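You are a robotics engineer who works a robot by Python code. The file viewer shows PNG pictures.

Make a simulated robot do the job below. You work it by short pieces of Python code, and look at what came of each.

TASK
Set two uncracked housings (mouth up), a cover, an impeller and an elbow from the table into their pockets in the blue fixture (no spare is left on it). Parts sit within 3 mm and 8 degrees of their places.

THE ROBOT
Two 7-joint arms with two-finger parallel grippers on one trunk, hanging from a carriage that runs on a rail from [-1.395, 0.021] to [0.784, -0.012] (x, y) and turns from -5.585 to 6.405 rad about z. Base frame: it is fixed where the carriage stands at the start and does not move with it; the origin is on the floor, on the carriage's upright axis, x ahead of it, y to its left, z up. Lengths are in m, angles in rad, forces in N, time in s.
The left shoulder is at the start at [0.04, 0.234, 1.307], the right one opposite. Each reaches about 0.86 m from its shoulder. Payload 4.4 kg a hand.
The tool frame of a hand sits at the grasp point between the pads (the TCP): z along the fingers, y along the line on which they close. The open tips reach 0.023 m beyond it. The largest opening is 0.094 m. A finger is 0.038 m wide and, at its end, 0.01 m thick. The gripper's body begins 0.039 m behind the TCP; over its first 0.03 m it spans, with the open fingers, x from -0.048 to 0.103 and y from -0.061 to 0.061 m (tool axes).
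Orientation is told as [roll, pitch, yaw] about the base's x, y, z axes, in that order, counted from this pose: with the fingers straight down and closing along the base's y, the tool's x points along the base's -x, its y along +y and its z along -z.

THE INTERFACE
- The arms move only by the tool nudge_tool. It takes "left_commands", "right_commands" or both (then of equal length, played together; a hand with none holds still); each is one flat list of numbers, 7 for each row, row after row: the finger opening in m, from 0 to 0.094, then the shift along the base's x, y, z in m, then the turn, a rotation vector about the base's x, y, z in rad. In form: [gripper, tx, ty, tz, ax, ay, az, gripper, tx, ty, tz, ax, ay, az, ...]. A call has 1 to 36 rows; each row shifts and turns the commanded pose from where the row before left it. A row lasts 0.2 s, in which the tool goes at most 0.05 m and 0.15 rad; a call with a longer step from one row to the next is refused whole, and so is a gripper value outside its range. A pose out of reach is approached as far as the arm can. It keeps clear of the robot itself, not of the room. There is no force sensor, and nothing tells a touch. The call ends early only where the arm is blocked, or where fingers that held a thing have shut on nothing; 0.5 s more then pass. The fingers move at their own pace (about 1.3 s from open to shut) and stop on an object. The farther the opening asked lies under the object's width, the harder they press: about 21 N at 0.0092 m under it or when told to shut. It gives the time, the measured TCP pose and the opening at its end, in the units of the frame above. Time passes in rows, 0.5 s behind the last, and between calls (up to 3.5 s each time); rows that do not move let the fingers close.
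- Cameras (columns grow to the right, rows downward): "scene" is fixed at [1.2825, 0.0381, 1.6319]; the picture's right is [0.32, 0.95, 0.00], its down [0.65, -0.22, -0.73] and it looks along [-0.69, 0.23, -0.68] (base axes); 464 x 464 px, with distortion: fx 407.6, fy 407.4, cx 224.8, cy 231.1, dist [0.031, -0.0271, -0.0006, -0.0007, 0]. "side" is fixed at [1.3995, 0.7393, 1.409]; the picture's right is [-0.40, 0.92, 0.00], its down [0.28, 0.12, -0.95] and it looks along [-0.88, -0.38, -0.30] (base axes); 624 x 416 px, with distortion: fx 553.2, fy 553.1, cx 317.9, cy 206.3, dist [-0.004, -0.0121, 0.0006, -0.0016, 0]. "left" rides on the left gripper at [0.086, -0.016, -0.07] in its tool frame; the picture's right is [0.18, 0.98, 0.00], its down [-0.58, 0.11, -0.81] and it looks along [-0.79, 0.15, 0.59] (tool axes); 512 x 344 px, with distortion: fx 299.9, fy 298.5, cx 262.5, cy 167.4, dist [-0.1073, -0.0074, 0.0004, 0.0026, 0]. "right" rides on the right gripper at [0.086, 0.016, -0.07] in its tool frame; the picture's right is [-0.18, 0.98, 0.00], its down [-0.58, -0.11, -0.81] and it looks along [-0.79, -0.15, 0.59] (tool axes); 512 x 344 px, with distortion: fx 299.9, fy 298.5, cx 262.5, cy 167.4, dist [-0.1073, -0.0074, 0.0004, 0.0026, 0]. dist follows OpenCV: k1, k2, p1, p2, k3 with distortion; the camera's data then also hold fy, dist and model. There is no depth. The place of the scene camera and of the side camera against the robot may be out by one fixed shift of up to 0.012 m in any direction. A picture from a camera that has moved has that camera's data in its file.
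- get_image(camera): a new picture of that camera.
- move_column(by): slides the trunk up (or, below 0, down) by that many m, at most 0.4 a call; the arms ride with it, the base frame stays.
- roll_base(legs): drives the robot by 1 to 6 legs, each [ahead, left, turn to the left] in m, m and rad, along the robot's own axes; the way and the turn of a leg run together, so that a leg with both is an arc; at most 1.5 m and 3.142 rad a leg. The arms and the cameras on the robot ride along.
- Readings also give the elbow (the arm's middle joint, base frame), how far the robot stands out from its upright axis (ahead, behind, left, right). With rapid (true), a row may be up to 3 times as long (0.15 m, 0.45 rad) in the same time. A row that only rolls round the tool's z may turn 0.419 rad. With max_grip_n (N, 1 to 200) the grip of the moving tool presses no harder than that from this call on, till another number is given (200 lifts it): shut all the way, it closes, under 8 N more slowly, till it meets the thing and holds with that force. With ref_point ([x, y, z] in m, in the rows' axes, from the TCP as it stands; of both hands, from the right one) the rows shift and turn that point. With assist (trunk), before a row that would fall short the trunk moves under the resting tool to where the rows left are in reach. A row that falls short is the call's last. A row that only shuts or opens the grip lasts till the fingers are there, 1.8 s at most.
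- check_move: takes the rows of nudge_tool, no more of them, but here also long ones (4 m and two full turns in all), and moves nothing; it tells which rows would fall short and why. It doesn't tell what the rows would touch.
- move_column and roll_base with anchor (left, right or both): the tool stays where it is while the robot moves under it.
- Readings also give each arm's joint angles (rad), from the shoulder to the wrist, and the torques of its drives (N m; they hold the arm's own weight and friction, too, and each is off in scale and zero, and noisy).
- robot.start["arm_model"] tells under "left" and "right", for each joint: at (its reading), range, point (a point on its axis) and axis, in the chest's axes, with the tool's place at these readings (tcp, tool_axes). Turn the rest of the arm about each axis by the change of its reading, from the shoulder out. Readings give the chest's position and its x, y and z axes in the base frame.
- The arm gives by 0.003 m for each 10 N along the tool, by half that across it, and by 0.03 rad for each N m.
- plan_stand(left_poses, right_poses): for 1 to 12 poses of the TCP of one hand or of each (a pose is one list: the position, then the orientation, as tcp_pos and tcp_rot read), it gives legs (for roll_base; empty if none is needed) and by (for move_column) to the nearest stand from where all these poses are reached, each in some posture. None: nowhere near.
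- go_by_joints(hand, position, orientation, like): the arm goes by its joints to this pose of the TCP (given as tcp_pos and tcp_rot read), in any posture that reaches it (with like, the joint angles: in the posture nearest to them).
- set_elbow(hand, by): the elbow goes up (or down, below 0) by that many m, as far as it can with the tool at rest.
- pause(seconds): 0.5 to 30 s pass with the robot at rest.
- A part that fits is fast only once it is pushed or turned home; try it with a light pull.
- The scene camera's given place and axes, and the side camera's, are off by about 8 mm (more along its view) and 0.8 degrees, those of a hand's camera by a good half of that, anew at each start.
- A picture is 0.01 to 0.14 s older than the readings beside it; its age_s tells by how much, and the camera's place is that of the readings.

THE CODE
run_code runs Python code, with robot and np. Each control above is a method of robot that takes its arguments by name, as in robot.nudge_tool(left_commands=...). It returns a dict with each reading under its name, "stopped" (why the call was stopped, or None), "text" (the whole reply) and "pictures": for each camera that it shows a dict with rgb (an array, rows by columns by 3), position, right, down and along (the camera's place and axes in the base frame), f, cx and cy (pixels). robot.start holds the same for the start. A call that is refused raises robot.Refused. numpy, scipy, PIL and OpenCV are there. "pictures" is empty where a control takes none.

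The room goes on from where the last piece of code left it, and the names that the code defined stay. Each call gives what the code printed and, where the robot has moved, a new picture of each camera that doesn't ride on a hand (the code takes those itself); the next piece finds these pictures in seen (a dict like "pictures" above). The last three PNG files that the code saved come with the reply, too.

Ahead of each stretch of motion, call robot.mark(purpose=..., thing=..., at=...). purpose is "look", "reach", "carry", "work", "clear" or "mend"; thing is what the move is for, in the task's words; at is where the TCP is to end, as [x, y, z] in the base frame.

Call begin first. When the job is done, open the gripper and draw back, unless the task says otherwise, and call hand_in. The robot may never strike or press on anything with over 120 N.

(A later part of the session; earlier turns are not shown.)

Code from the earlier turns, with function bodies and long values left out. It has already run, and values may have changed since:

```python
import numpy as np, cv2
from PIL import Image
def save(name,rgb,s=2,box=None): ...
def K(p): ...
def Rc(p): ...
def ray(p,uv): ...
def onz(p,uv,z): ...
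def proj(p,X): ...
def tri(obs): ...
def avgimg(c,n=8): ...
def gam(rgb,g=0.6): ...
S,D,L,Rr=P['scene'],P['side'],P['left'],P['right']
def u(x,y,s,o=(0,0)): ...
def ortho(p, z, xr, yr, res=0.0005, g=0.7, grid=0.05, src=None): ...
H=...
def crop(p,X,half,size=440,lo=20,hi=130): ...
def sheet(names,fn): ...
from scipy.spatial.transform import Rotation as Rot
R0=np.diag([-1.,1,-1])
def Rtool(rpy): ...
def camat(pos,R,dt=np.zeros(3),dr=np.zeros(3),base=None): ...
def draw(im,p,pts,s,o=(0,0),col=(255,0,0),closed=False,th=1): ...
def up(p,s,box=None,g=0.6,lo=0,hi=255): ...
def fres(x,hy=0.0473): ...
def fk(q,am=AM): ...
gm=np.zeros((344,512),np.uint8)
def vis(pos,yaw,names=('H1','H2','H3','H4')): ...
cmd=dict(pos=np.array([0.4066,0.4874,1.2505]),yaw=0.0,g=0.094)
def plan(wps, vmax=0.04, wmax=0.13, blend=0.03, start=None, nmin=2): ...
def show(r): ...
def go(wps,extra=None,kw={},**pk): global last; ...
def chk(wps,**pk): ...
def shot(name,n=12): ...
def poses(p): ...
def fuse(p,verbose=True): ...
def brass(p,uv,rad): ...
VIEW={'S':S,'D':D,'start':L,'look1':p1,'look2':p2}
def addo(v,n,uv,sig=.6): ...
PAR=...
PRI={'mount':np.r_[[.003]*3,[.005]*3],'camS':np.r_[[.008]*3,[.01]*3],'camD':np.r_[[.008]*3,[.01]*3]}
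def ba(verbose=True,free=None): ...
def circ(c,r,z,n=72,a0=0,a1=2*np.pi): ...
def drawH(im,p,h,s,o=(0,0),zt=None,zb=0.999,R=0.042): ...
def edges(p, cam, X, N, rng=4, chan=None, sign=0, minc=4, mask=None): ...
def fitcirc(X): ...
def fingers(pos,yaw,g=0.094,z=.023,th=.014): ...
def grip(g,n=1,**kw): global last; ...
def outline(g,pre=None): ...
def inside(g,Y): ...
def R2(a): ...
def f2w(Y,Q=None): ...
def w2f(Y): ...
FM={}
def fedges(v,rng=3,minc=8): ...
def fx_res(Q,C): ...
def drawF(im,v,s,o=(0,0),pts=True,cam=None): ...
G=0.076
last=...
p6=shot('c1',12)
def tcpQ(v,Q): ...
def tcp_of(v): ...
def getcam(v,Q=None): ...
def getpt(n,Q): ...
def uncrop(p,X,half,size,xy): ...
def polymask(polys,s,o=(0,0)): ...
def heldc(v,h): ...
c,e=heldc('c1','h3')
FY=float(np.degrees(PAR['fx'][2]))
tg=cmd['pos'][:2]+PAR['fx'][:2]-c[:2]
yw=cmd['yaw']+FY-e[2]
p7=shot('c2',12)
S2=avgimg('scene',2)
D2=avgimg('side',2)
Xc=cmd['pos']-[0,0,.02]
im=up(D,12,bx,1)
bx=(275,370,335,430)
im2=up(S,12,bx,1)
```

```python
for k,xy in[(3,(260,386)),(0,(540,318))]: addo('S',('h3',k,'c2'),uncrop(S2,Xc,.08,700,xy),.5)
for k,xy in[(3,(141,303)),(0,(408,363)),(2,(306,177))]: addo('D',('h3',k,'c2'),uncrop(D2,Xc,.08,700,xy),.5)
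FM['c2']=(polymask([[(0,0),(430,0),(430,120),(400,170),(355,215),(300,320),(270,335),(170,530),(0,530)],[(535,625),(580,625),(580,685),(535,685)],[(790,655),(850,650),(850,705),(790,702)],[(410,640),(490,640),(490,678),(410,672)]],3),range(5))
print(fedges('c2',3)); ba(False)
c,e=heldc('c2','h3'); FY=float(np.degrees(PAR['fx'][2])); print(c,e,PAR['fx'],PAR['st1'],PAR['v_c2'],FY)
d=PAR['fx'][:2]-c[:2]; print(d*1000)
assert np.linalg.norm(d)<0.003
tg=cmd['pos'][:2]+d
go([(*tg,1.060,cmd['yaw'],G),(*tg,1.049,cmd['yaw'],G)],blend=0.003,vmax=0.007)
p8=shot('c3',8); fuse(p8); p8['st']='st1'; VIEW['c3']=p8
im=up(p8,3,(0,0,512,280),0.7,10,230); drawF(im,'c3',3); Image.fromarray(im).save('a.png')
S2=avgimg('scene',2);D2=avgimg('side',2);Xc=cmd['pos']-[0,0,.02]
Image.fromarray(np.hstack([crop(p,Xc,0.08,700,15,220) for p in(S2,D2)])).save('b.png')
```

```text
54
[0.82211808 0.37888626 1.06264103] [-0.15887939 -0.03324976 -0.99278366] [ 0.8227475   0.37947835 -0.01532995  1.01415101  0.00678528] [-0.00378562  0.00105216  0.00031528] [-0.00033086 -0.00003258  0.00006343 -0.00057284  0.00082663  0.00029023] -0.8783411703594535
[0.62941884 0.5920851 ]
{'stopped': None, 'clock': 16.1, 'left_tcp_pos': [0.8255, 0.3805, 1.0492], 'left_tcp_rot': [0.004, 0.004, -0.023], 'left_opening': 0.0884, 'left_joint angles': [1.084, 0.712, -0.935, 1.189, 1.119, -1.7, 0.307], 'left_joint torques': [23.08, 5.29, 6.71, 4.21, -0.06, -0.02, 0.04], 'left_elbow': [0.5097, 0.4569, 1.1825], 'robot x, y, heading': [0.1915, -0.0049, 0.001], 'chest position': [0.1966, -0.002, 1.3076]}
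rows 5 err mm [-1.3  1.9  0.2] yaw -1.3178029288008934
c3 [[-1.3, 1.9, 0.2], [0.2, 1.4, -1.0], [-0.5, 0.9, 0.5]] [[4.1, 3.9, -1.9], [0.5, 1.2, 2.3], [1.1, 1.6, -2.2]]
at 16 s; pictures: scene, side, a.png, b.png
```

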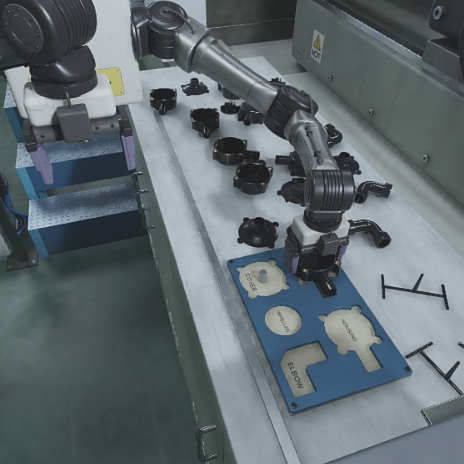

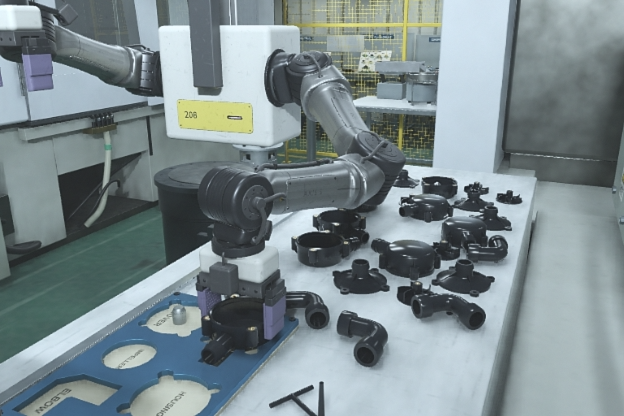

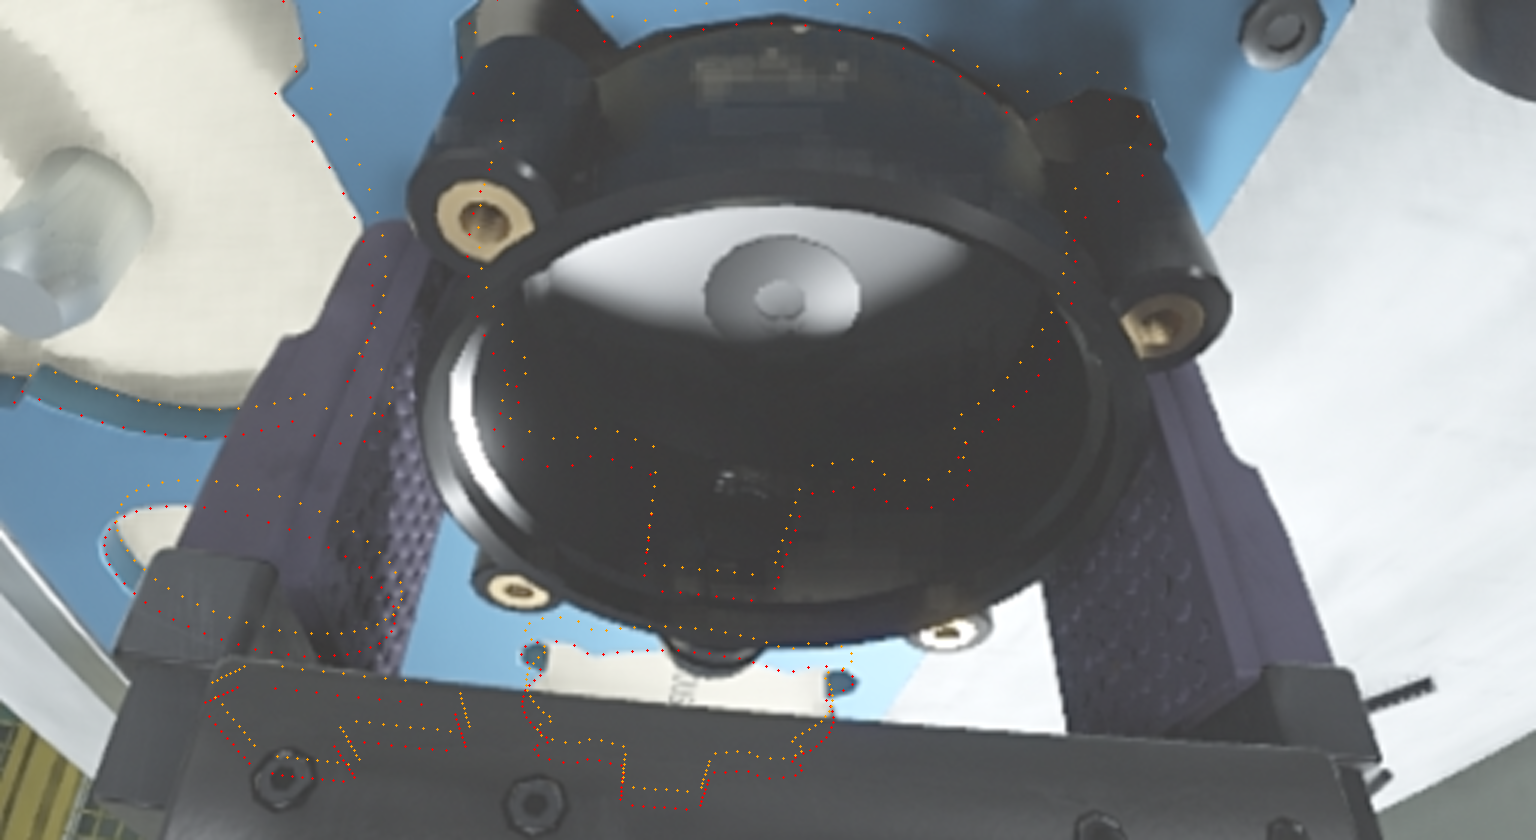

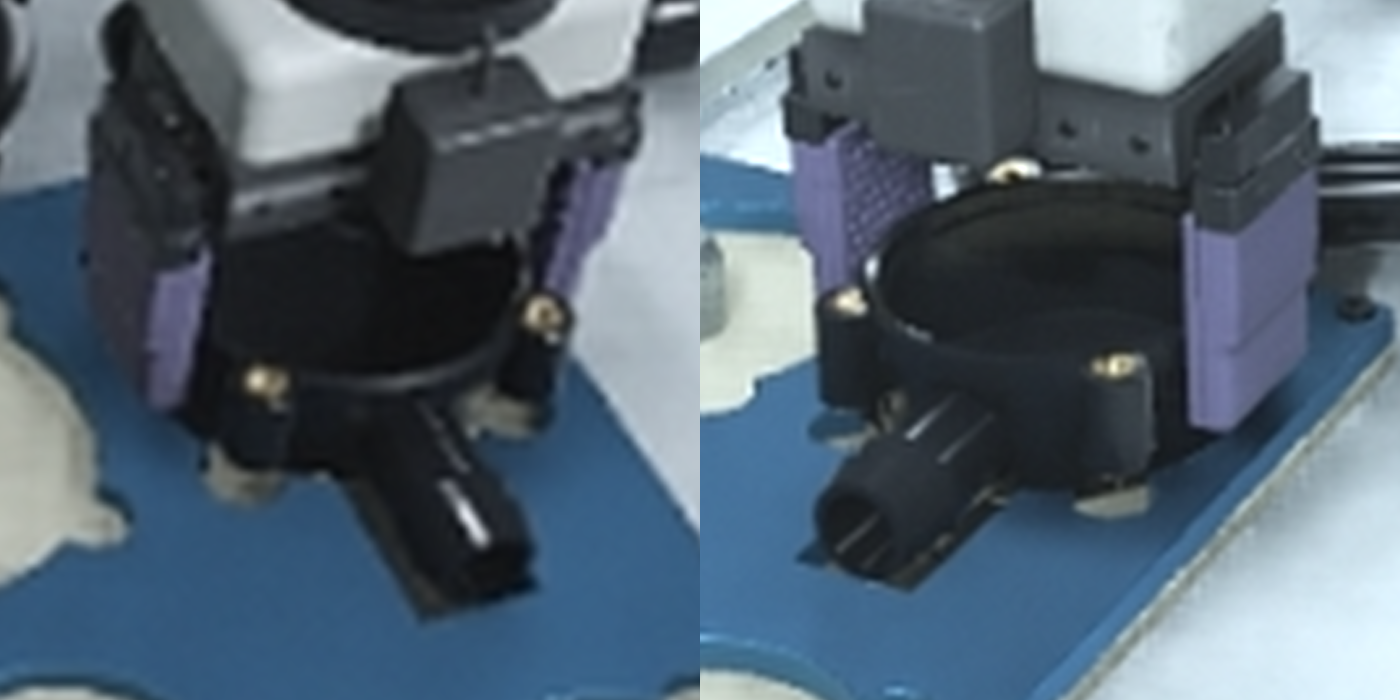

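```python
FM['c3']=(polymask([[(0,0),(430,0),(430,120),(400,170),(355,215),(300,320),(270,335),(170,530),(0,560)],[(515,630),(650,640),(650,690),(515,680)],[(770,660),(870,660),(870,710),(770,700)]],3),range(5))
addo('c3','scB',u(1283,33,3),1.)
print(fedges('c3',3)); ba(False)
c,e=heldc('c3','h3'); print(c,e,PAR['fx'],(PAR['fx'][:2]-c[:2])*1000)
print(onz(Rr,[u(707,374,2),u(786,368,2)],1.001))
for z in(1.001,1.05,1.1,1.15,1.2,1.25): print(z,np.round(onz(getcam('S'),[u(975,1390,3),u(1390,1243,3),u(1265,1237,3),u(1390,1190,3)],z)[:,:2],3).tolist())
Image.fromarray(up(Rr,5,(300,100,512,240),0.7)).save('a.png')
```

```text
40
[0.82232976 0.38060373 1.04615072] [-0.19339772 -0.1126582  -0.94446051] [ 0.82270395  0.37949023 -0.01525468  1.01426635  0.00697233] [ 0.37418838 -1.11349259]
[[1.23371562 0.13607275 1.001     ]
 [1.23886759 0.23981479 1.001     ]]
1.001 [[1.159, 0.233], [1.164, 0.469], [1.141, 0.41], [1.141, 0.489]]
1.05 [[1.17, 0.218], [1.174, 0.436], [1.153, 0.382], [1.153, 0.455]]
1.1 [[1.18, 0.203], [1.185, 0.403], [1.166, 0.353], [1.166, 0.42]]
1.15 [[1.191, 0.188], [1.195, 0.369], [1.178, 0.324], [1.178, 0.384]]
1.2 [[1.202, 0.172], [1.206, 0.336], [1.19, 0.295], [1.19, 0.349]]
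1.25 [[1.213, 0.157], [1.216, 0.302], [1.202, 0.266], [1.202, 0.314]]
at 16 s; pictures: a.png
```

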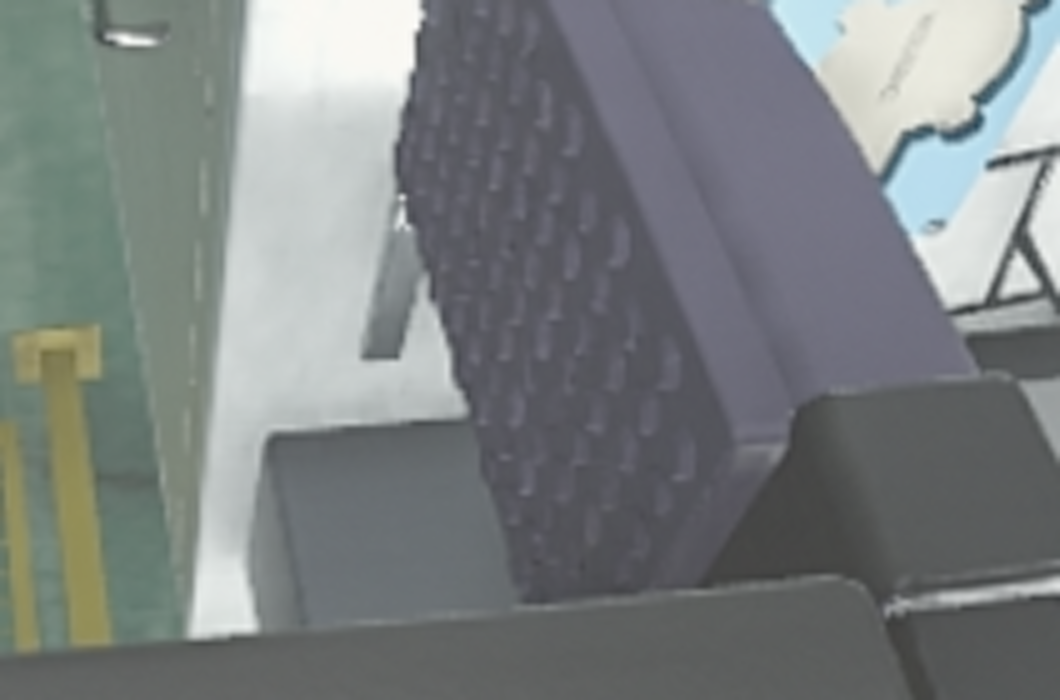

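```python
for k in('H1','H2','H3'): H[k]=tuple(PAR[k][:2])
def vis(pos,yaw,names=('H1',),r=.043):
    p=camat(pos,Rtool([0,0,np.radians(yaw)]),PAR['mount'][:3],PAR['mount'][3:]); out=[]
    for n in names:
        X=np.vstack([circ(H[n],r,z,24) for z in(1.005,1.04)])
        uv=np.round(proj(p,X)).astype(int); ok=[(0<=a<512 and 0<=b<344 and gm[b,a]==0) for a,b in uv]
        d=p['position'][:2]-np.array(H[n]); out.append((n,round(float(np.mean(ok)),2),int(np.degrees(np.arctan2(d[1],d[0]))%360)))
    print(pos,yaw,out)
for a in[((.535,.315,1.12),0),((.52,.315,1.11),0),((.515,.325,1.10),0),((.52,.31,1.10),0),((.525,.30,1.10),0)]: vis(*a)
x,y,_=cmd['pos']
w=[(x,y,1.115,cmd['yaw'],.094),(0.52,0.32,1.103,cmd['yaw'],.094)]
r=chk(w)
```

```text
(0.535, 0.315, 1.12) 0 [('H1', 0.65, 223)]
(0.52, 0.315, 1.11) 0 [('H1', 0.85, 218)]
(0.515, 0.325, 1.1) 0 [('H1', 0.88, 212)]
(0.52, 0.31, 1.1) 0 [('H1', 0.85, 220)]
(0.525, 0.3, 1.1) 0 [('H1', 0.83, 225)]
12 every row is in reach
at 16 s; pictures: scene, side
```

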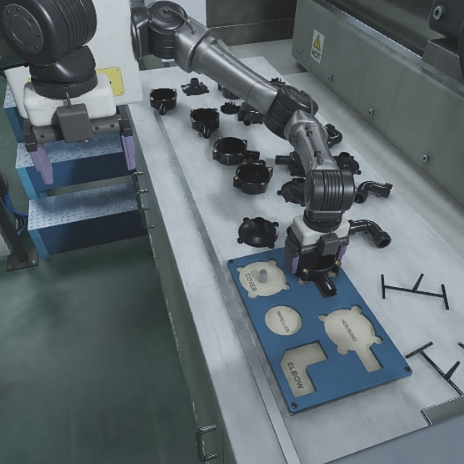

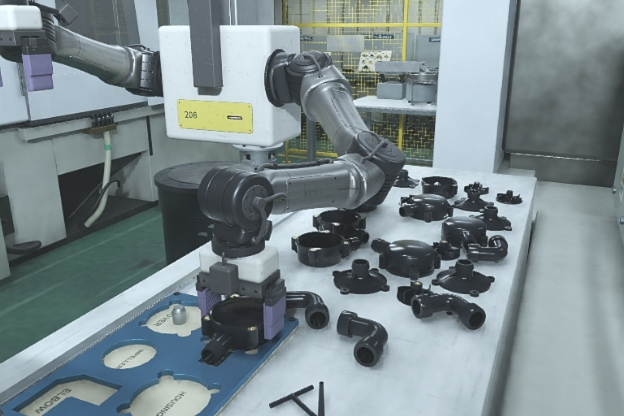

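```python
def release(g,ztop,vmax=0.02,g2=None):
    global last
    cmd['g']=g; x,y,_=cmd['pos']; g2=g2 or g
    rows=np.vstack([[g,0,0,0,0,0,0],plan([(x,y,ztop,cmd['yaw'],g2)],vmax=vmax)])
    last=robot.nudge_tool(left_commands=[float(v) for v in rows.ravel()]); cmd['pos']=np.array([x,y,ztop]); cmd['g']=g2; show(last)
robot.mark(purpose='clear',thing='first uncracked housing',at=[float(x),float(y),1.088])
release(0.094,1.088)
assert last['stopped'] is None
robot.mark(purpose='reach',thing='second uncracked housing',at=[0.522,0.368,1.043])
go([(x-0.03,y-0.005,1.108,cmd['yaw'],.094),(0.52,0.32,1.103,cmd['yaw'],.094)],vmax=0.045)
p9=shot('look3',16); fuse(p9); p9['st']='st1'; VIEW['look3']=p9
Image.fromarray(up(p9,3,(0,0,512,280),0.7,10,200)).save('a.png')
print({k:np.round((proj(getcam('look3'),getpt(('H1',k),PAR))[0]+.5)*3-.5) for k in range(4)})
```

```text
{'stopped': None, 'clock': 18.1, 'left_tcp_pos': [0.8263, 0.3803, 1.0868], 'left_tcp_rot': [0.004, 0.003, -0.023], 'left_opening': 0.0942, 'left_joint angles': [1.133, 0.721, -0.916, 1.215, 1.134, -1.772, 0.321], 'left_joint torques': [22.91, 4.78, 6.67, 3.58, -0.01, -0.13, -0.03], 'left_elbow': [0.5141, 0.461, 1.2016], 'robot x, y, heading': [0.1915, -0.0049, 0.001], 'chest position': [0.1966, -0.002, 1.3076]}
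{'stopped': None, 'clock': 20.4, 'left_tcp_pos': [0.5198, 0.3202, 1.1006], 'left_tcp_rot': [0.004, -0.001, -0.021], 'left_opening': 0.0942, 'left_joint angles': [0.787, 1.316, -0.873, 2.454, 1.401, -1.669, 1.042], 'left_joint torques': [9.46, 9.67, 6.11, 1.86, 0.06, -0.01, -0.08], 'left_elbow': [0.3342, 0.589, 1.2382], 'robot x, y, heading': [0.1915, -0.0049, 0.001], 'chest position': [0.1967, -0.002, 1.3075]}
rows 9 err mm [-0.2  0.2 -2.4] yaw -1.2032113697747289
look3 [[-0.2, 0.2, -2.4], [-2.6, 0.5, -0.9], [-1.3, 0.6, -0.8]] [[4.0, -1.1, 0.2], [4.8, 0.4, 2.0], [4.7, -0.2, -0.6]]
{0: array([1126.,   -4.]), 1: array([768., 252.]), 2: array([982., 439.]), 3: array([1292.,  281.])}
at 20 s; pictures: scene, side, a.png
```

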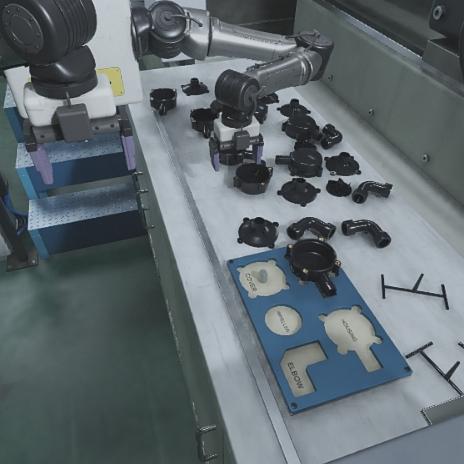

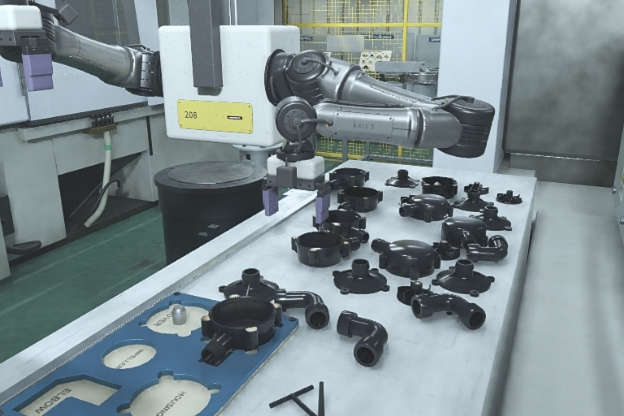

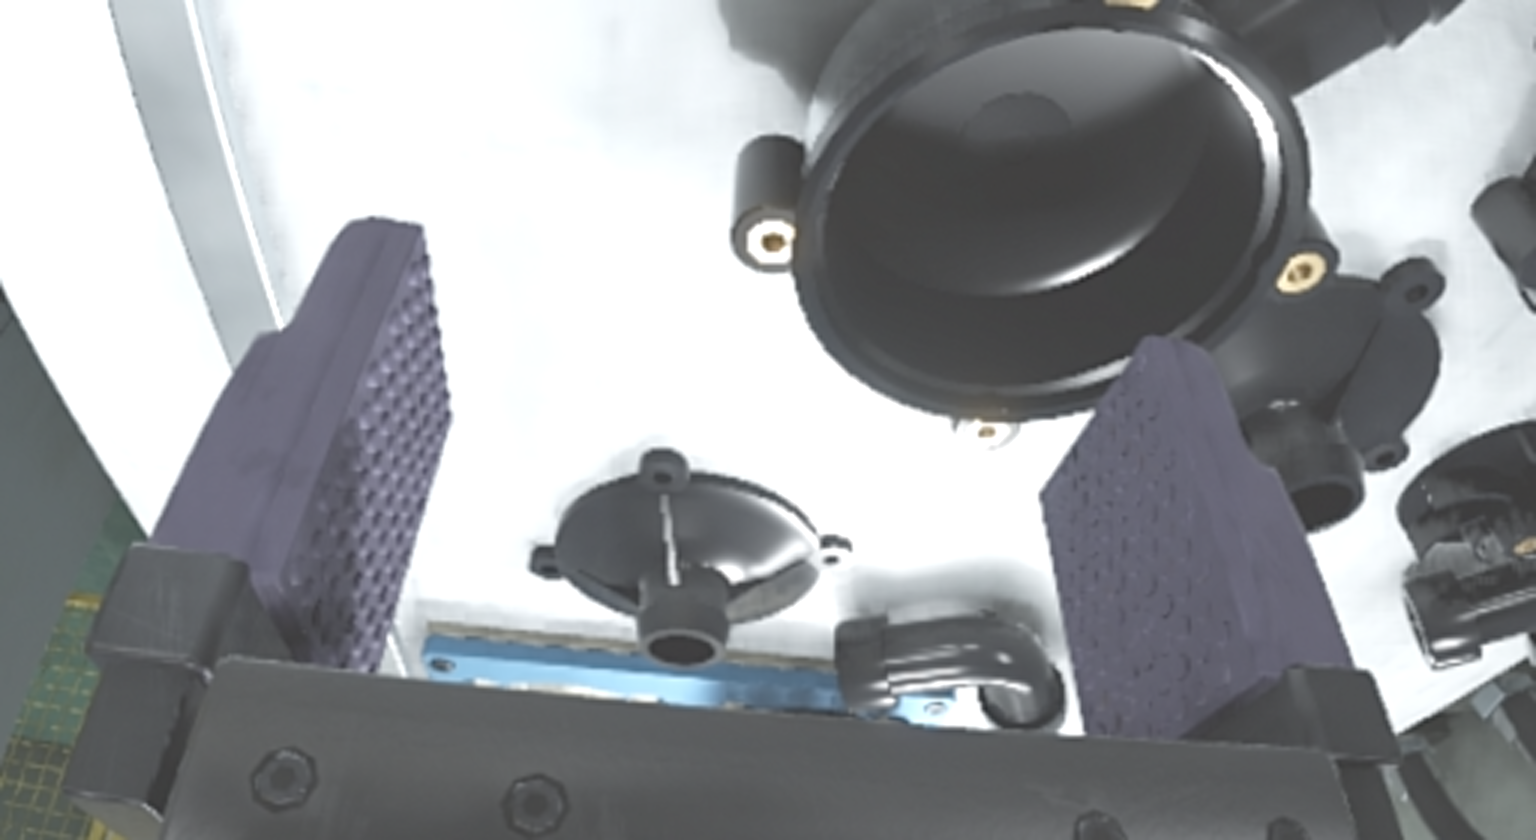

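```python
for k,xy in[(1,(773,241)),(2,(987,431)),(3,(1300,272))]: addo('look3',('H1',k),u(*xy,3),.5)
addo('look3','C1',u(682,646,3),.7);addo('look3','scA',u(441,664,3),.7);addo('look3','scB',u(935,708,3),.7);addo('look3','I1',u(1529,545,3),1.)
for v in VIEW:
    if 'T' in VIEW[v]: PAR.setdefault('v_'+v,np.zeros(6)); PRI['v_'+v]=np.r_[[.0007]*3,[.0015]*3]
ba(False); print(PAR['mount'],PAR['st1'],PAR['v_look3'],PAR['v_c3'],PAR['H1'],PAR['hz'],PAR['fx'])
t,R=tcp_of('look3'); print(t,cmd['pos'])
tg=cmd['pos'][:2]+PAR['H1'][:2]-t[:2]; yw=float(np.degrees(PAR['H1'][2])-180); print(tg,yw)
go([(*tg,1.097,yw,0.094),(*tg,1.072,yw,0.094)],blend=0.02,wmax=0.145)
p10=shot('hov1',12); fuse(p10); p10['st']='st1'; VIEW['hov1']=p10
im=up(p10,3,(0,0,512,280),0.7,10,200); drawH(im,getcam('hov1'),PAR['H1'],3,R=.045); Image.fromarray(im).save('a.png')
```

```text
[ 0.0043794   0.00021192  0.00261418  0.00490744 -0.0023038  -0.00747468] [-0.0022499   0.00026763  0.00059662] [ 0.00075156 -0.00001618  0.00027253 -0.00004538 -0.00032074  0.00001567] [ 0.00002332 -0.0002182  -0.00004923 -0.00057706  0.00013593  0.00037063] [0.51895974 0.36888899 2.48050462] [0.04905284 1.03962248] [ 0.82412102  0.3787047  -0.01661242  1.0139115   0.00695733]
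[0.51755557 0.32036355 1.10221461] [0.52  0.32  1.103]
[0.52140417 0.36852544] -37.87755441627934
{'stopped': None, 'clock': 22.3, 'left_tcp_pos': [0.5213, 0.3695, 1.0711], 'left_tcp_rot': [0.0, 0.001, -0.66], 'left_opening': 0.0942, 'left_joint angles': [0.693, 1.461, -0.911, 2.37, 1.356, -1.484, 0.229], 'left_joint torques': [8.42, 11.9, 6.47, 1.94, -0.07, -0.01, -0.04], 'left_elbow': [0.2922, 0.5983, 1.2685], 'robot x, y, heading': [0.1915, -0.0049, 0.001], 'chest position': [0.1967, -0.002, 1.3075]}
rows 7 err mm [-0.1  1.  -0.9] yaw -37.81521447863433
hov1 [[-0.1, 1.0, -0.9], [0.7, 1.1, -0.5], [-0.1, 1.8, 0.1]] [[0.6, 0.8, 1.1], [0.1, -1.7, 1.6], [1.6, -0.2, 1.9]]
at 22 s; pictures: scene, side, a.png
```

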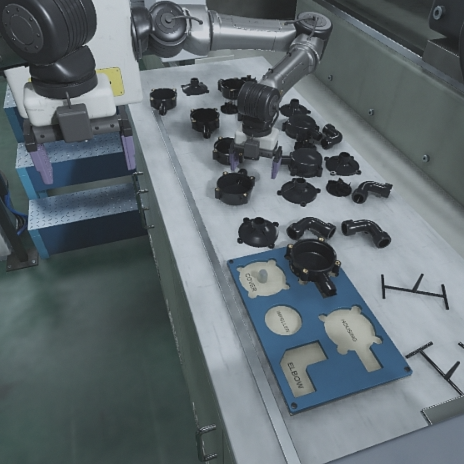

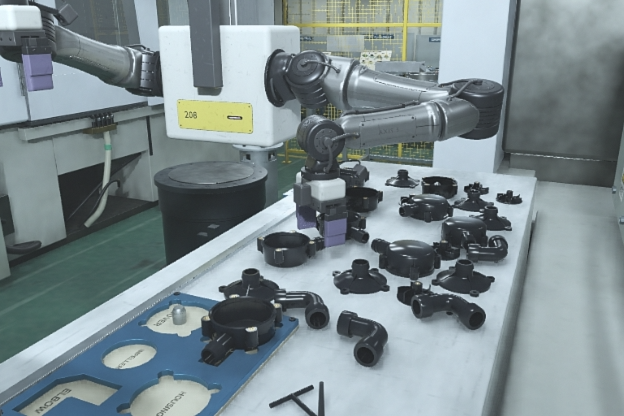

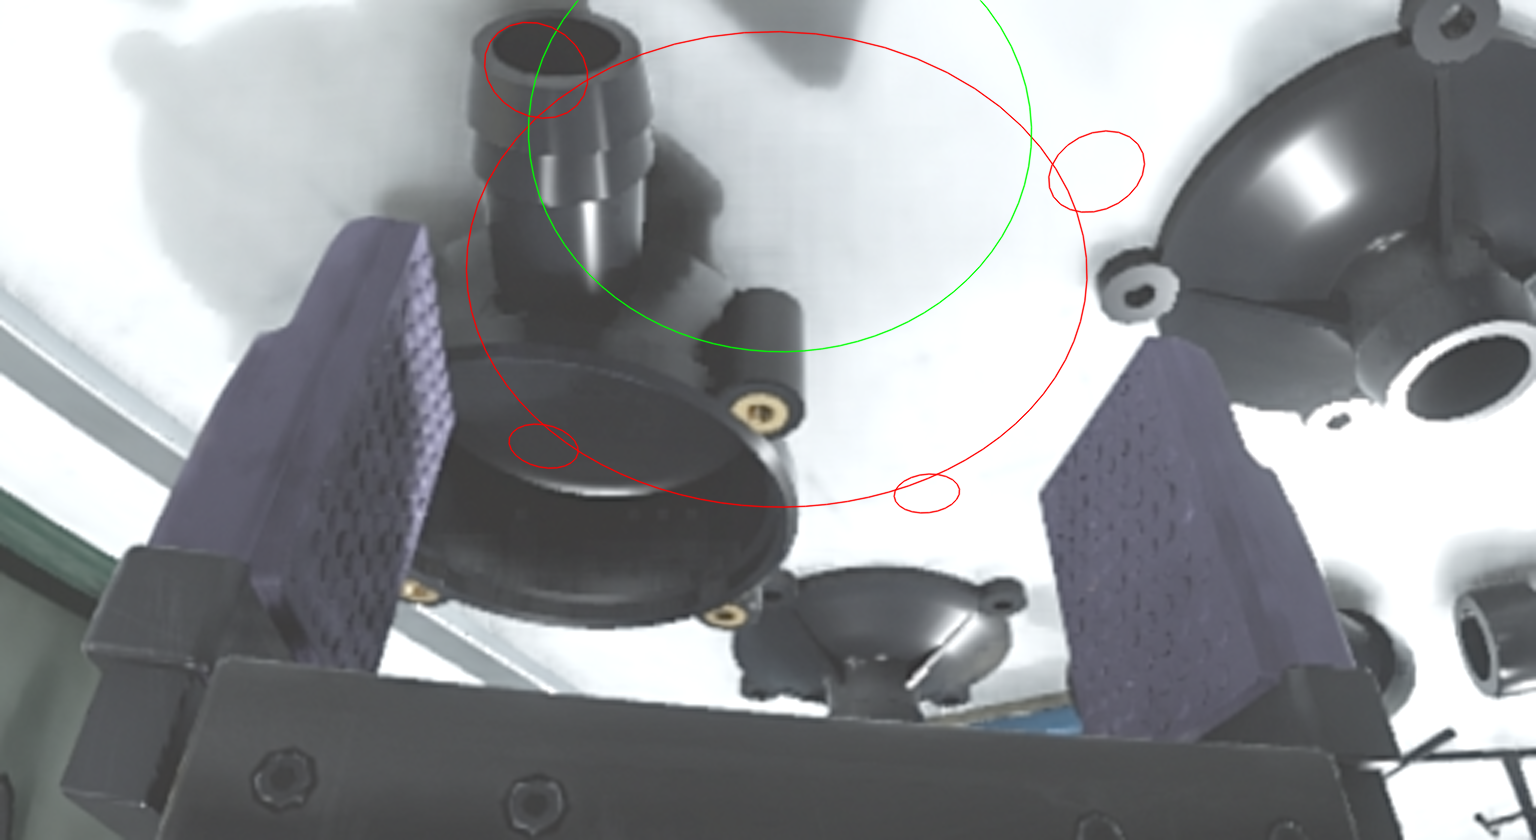

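```python
S2=avgimg('scene',3);D2=avgimg('side',3)
PAR['H1b']=np.array([.547,.316,np.radians(135)])
for k,xy in[(3,(760,413)),(2,(726,614)),(1,(415,590))]: addo('hov1',('H1b',k),u(*xy,3),.5)
addo('hov1','C2',u(1468,372,3),1.5)
ba(False); print(PAR['H1b'],np.degrees(PAR['H1b'][2]),PAR['st1'],PAR['v_hov1'],PAR['mount'])
H['H1']=tuple(PAR['H1b'][:2])
q=avgimg('left',6); print('hand picture change',np.abs(q['rgbf']-p10['rgbf']).mean())
ims=[]
for v,p in(('S',S2),('D',D2)):
    c=getcam(v); m=proj(c,[*H['H1'],1.03])[0].astype(int); bx=(m[0]-40,m[1]-35,m[0]+40,m[1]+35)
    im=up(p,9,bx,0.8,10,200); drawH(im,c,PAR['H1b'],9,bx[:2],R=.045,zb=1.004); ims.append(im)
Image.fromarray(np.hstack(ims)).save('a.png')
def diffim(a,b): 
    ga,gb=a['rgbf'].mean(2),b['rgbf'].mean(2); return {'rgb':np.dstack([ga,gb,gb]).astype(np.uint8)}
Image.fromarray(up(diffim(S,S2),4,(130,60,464,330),1)).save('b.png')
im=up(q,3,(0,0,512,280),0.7,10,200); drawH(im,getcam('hov1'),PAR['H1b'],3,R=.045,zb=1.004); Image.fromarray(im).save('c.png')
```

```text
[0.54358491 0.30976588 2.53333856] 145.14960756857653 [-0.00196013  0.00025621  0.00053605] [ 0.00010059  0.00002436  0.0002014  -0.0000289  -0.00022995 -0.00004915] [ 0.00444474  0.00021497  0.00259198  0.00485053 -0.00242478 -0.00754447]
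hand picture change 2.580796194939034
at 22 s; pictures: a.png, b.png, c.png
```

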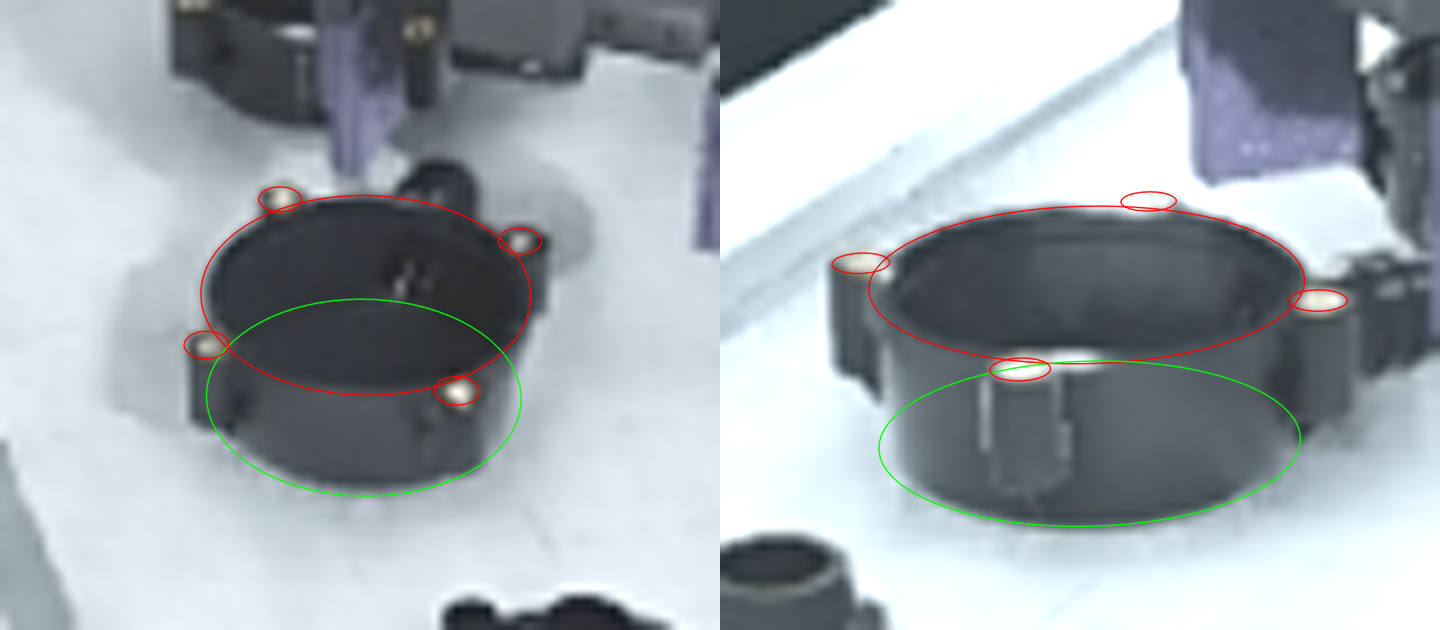

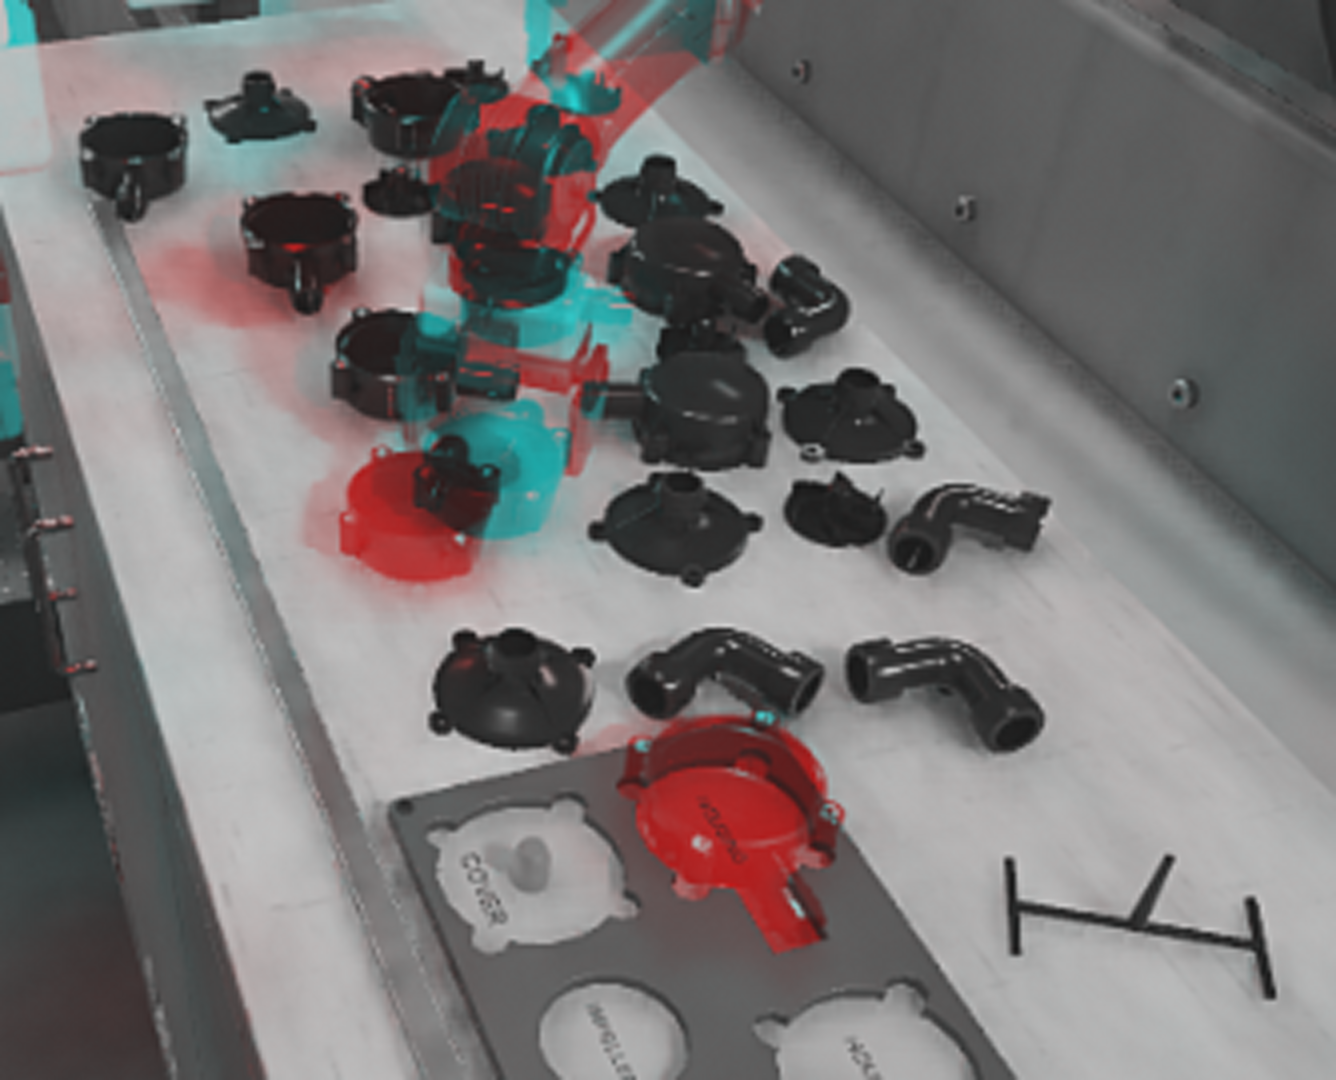

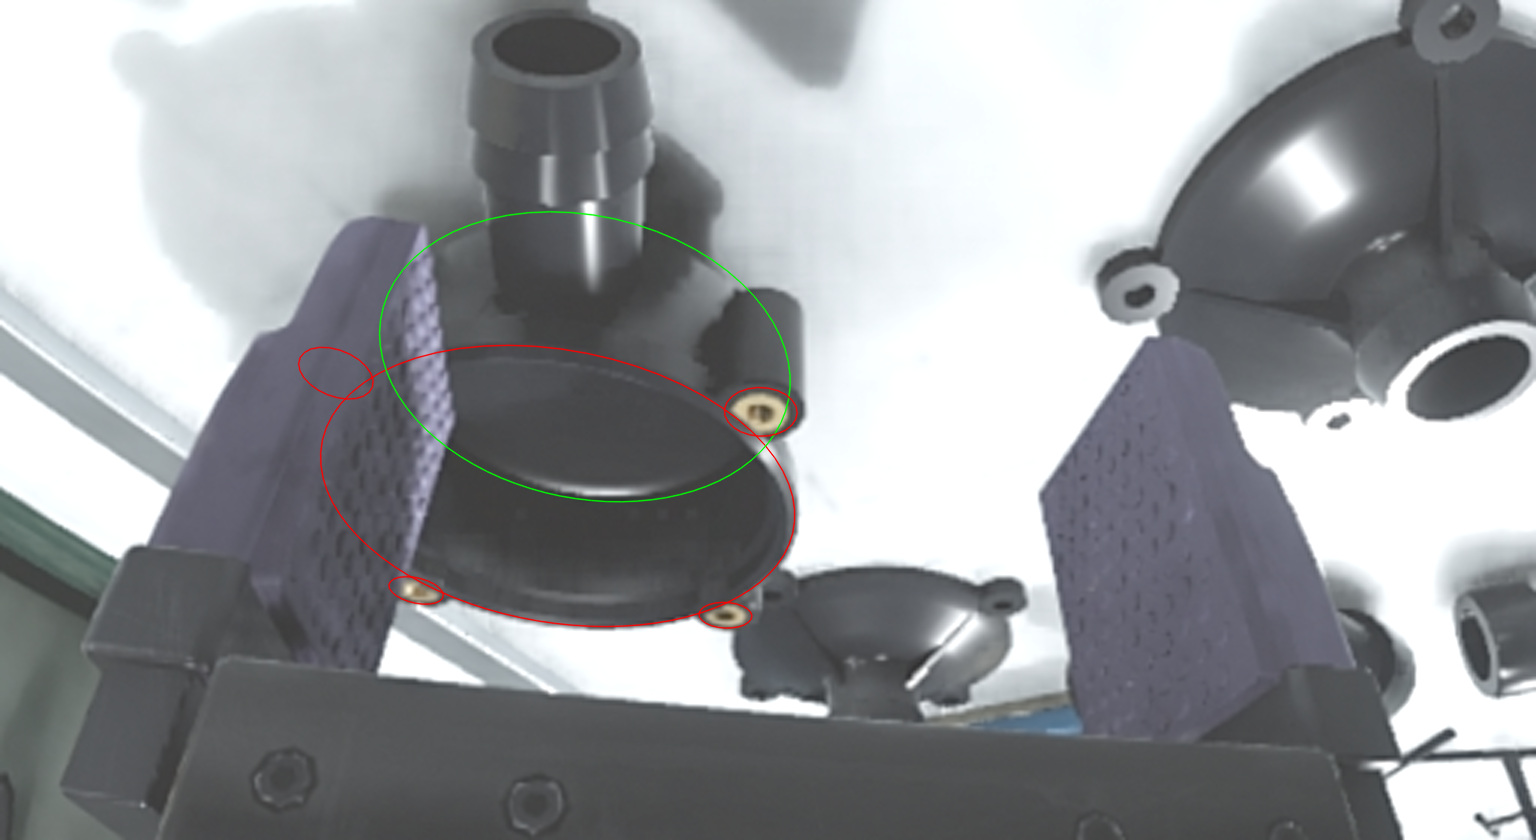

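```python
t,R=tcp_of('hov1'); off=t[:2]-cmd['pos'][:2]; print(off)
tg=PAR['H1b'][:2]-np.array([-0.0019,0.0007]); yw=float(np.degrees(PAR['H1b'][2])-180)
robot.mark(purpose='reach',thing='second uncracked housing',at=[float(tg[0]),float(tg[1]),1.043])
mid=cmd['pos'][:2]*.3+tg*.7
go([(*mid,1.086,yw,0.094),(*tg,1.080,yw,0.094),(*tg,1.072,yw,0.094)],blend=0.01,vmax=0.025)
p11=shot('hov1b',12); fuse(p11); p11['st']='st1'; VIEW['hov1b']=p11
im=up(p11,3,(0,0,512,280),0.7,10,200); drawH(im,getcam('hov1b'),PAR['H1b'],3,R=.045,zb=1.004); Image.fromarray(im).save('a.png')
```

```text
[-0.0016904   0.00095899]
{'stopped': None, 'clock': 23.8, 'left_tcp_pos': [0.5464, 0.3106, 1.0713], 'left_tcp_rot': [0.001, -0.001, -0.607], 'left_opening': 0.0942, 'left_joint angles': [0.794, 1.227, -0.949, 2.36, 1.314, -1.655, 0.435], 'left_joint torques': [11.09, 8.82, 6.48, 2.26, -0.07, -0.04, -0.03], 'left_elbow': [0.3574, 0.5778, 1.215], 'robot x, y, heading': [0.1915, -0.0049, 0.001], 'chest position': [0.1975, -0.0026, 1.3059]}
rows 5 err mm [ 0.9  1.5 -0.7] yaw -34.77853816444097
hov1b [[0.9, 1.5, -0.7], [0.9, 1.6, -1.3], [1.6, 1.3, -1.4]] [[0.3, -1.4, 1.3], [0.9, -0.1, 0.3], [1.8, 0.1, -0.2]]
at 24 s; pictures: scene, side, a.png
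```

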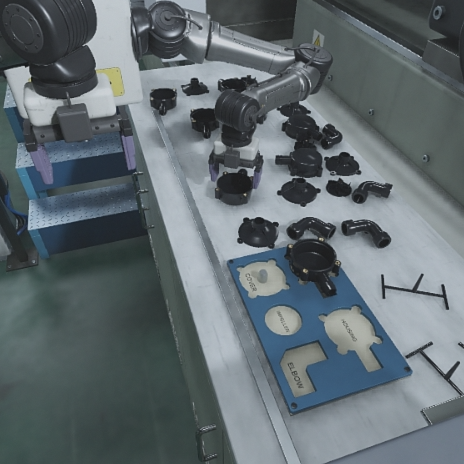

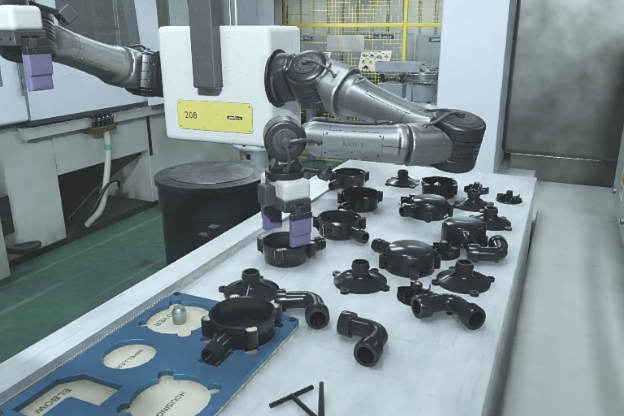

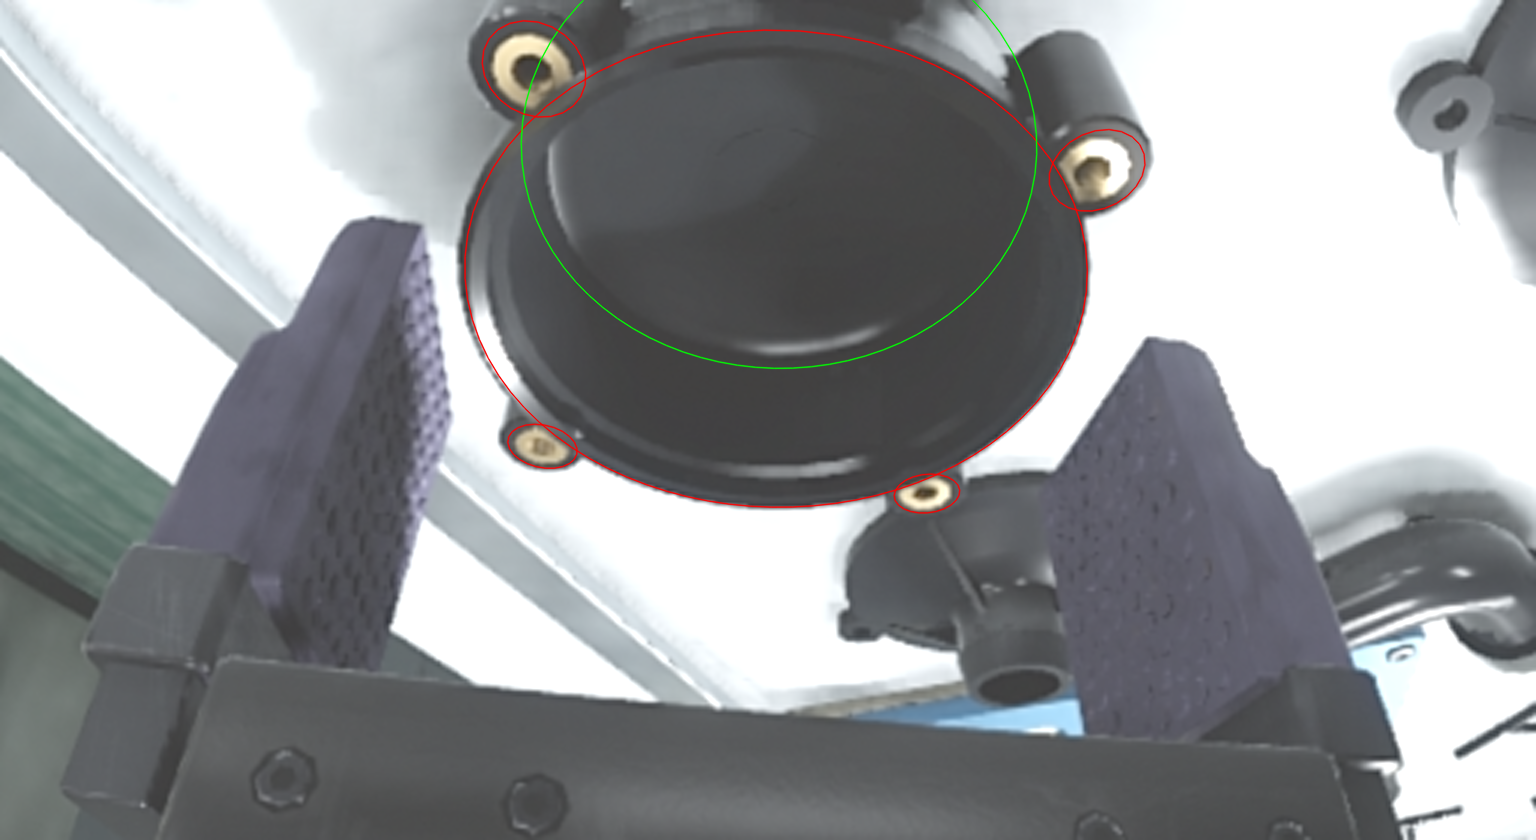

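```python
for k,xy in[(0,(531,70)),(3,(1093,171)),(1,(541,446)),(2,(924,493))]: addo('hov1b',('H1b',k),u(*xy,3),.5)
addo('hov1b','C1',u(1021,683,3),.8); addo('hov1b','scB',u(1401,652,3),.8)
ba(False)
t,R=tcp_of('hov1b'); o=(np.r_[PAR['H1b'][:2],PAR['hz'][1]]-t)@R*1000; print('in tool',o,np.degrees(PAR['H1b'][2]))
assert np.abs(o[:2]).max()<3
tg=cmd['pos'][:2]+(PAR['H1b'][:2]-t[:2])*0.9
go([(*tg,1.067,yw,0.094),(*tg,1.0435,yw,0.094)],vmax=0.008,blend=0.002)
p12=shot('g1',8); fuse(p12); p12['st']='st1'; VIEW['g1']=p12
im=up(p12,3,(0,0,512,280),0.7,10,200); drawH(im,getcam('g1'),PAR['H1b'],3,R=.045,zb=1.004); Image.fromarray(im).save('a.png')
```

```text
in tool [ 0.08332331 -1.11743524 31.97786875] 145.14649823657317
{'stopped': None, 'clock': 25.3, 'left_tcp_pos': [0.5458, 0.3083, 1.0416], 'left_tcp_rot': [0.001, -0.001, -0.607], 'left_opening': 0.0942, 'left_joint angles': [0.74, 1.215, -0.983, 2.335, 1.239, -1.604, 0.424], 'left_joint torques': [11.29, 8.88, 6.6, 3.15, -0.04, -0.14, 0.02], 'left_elbow': [0.3551, 0.5719, 1.2037], 'robot x, y, heading': [0.1915, -0.0049, 0.001], 'chest position': [0.1975, -0.0026, 1.3059]}
rows 6 err mm [ 0.9 -0.  -1.9] yaw -34.77853816444097
g1 [[0.9, -0.0, -1.9], [2.1, 0.4, -2.0], [2.3, 1.2, -2.0]] [[0.3, -1.4, 1.3], [1.1, 0.2, 1.2], [1.0, 0.5, 0.2]]
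at 25 s; pictures: scene, side, a.png
```

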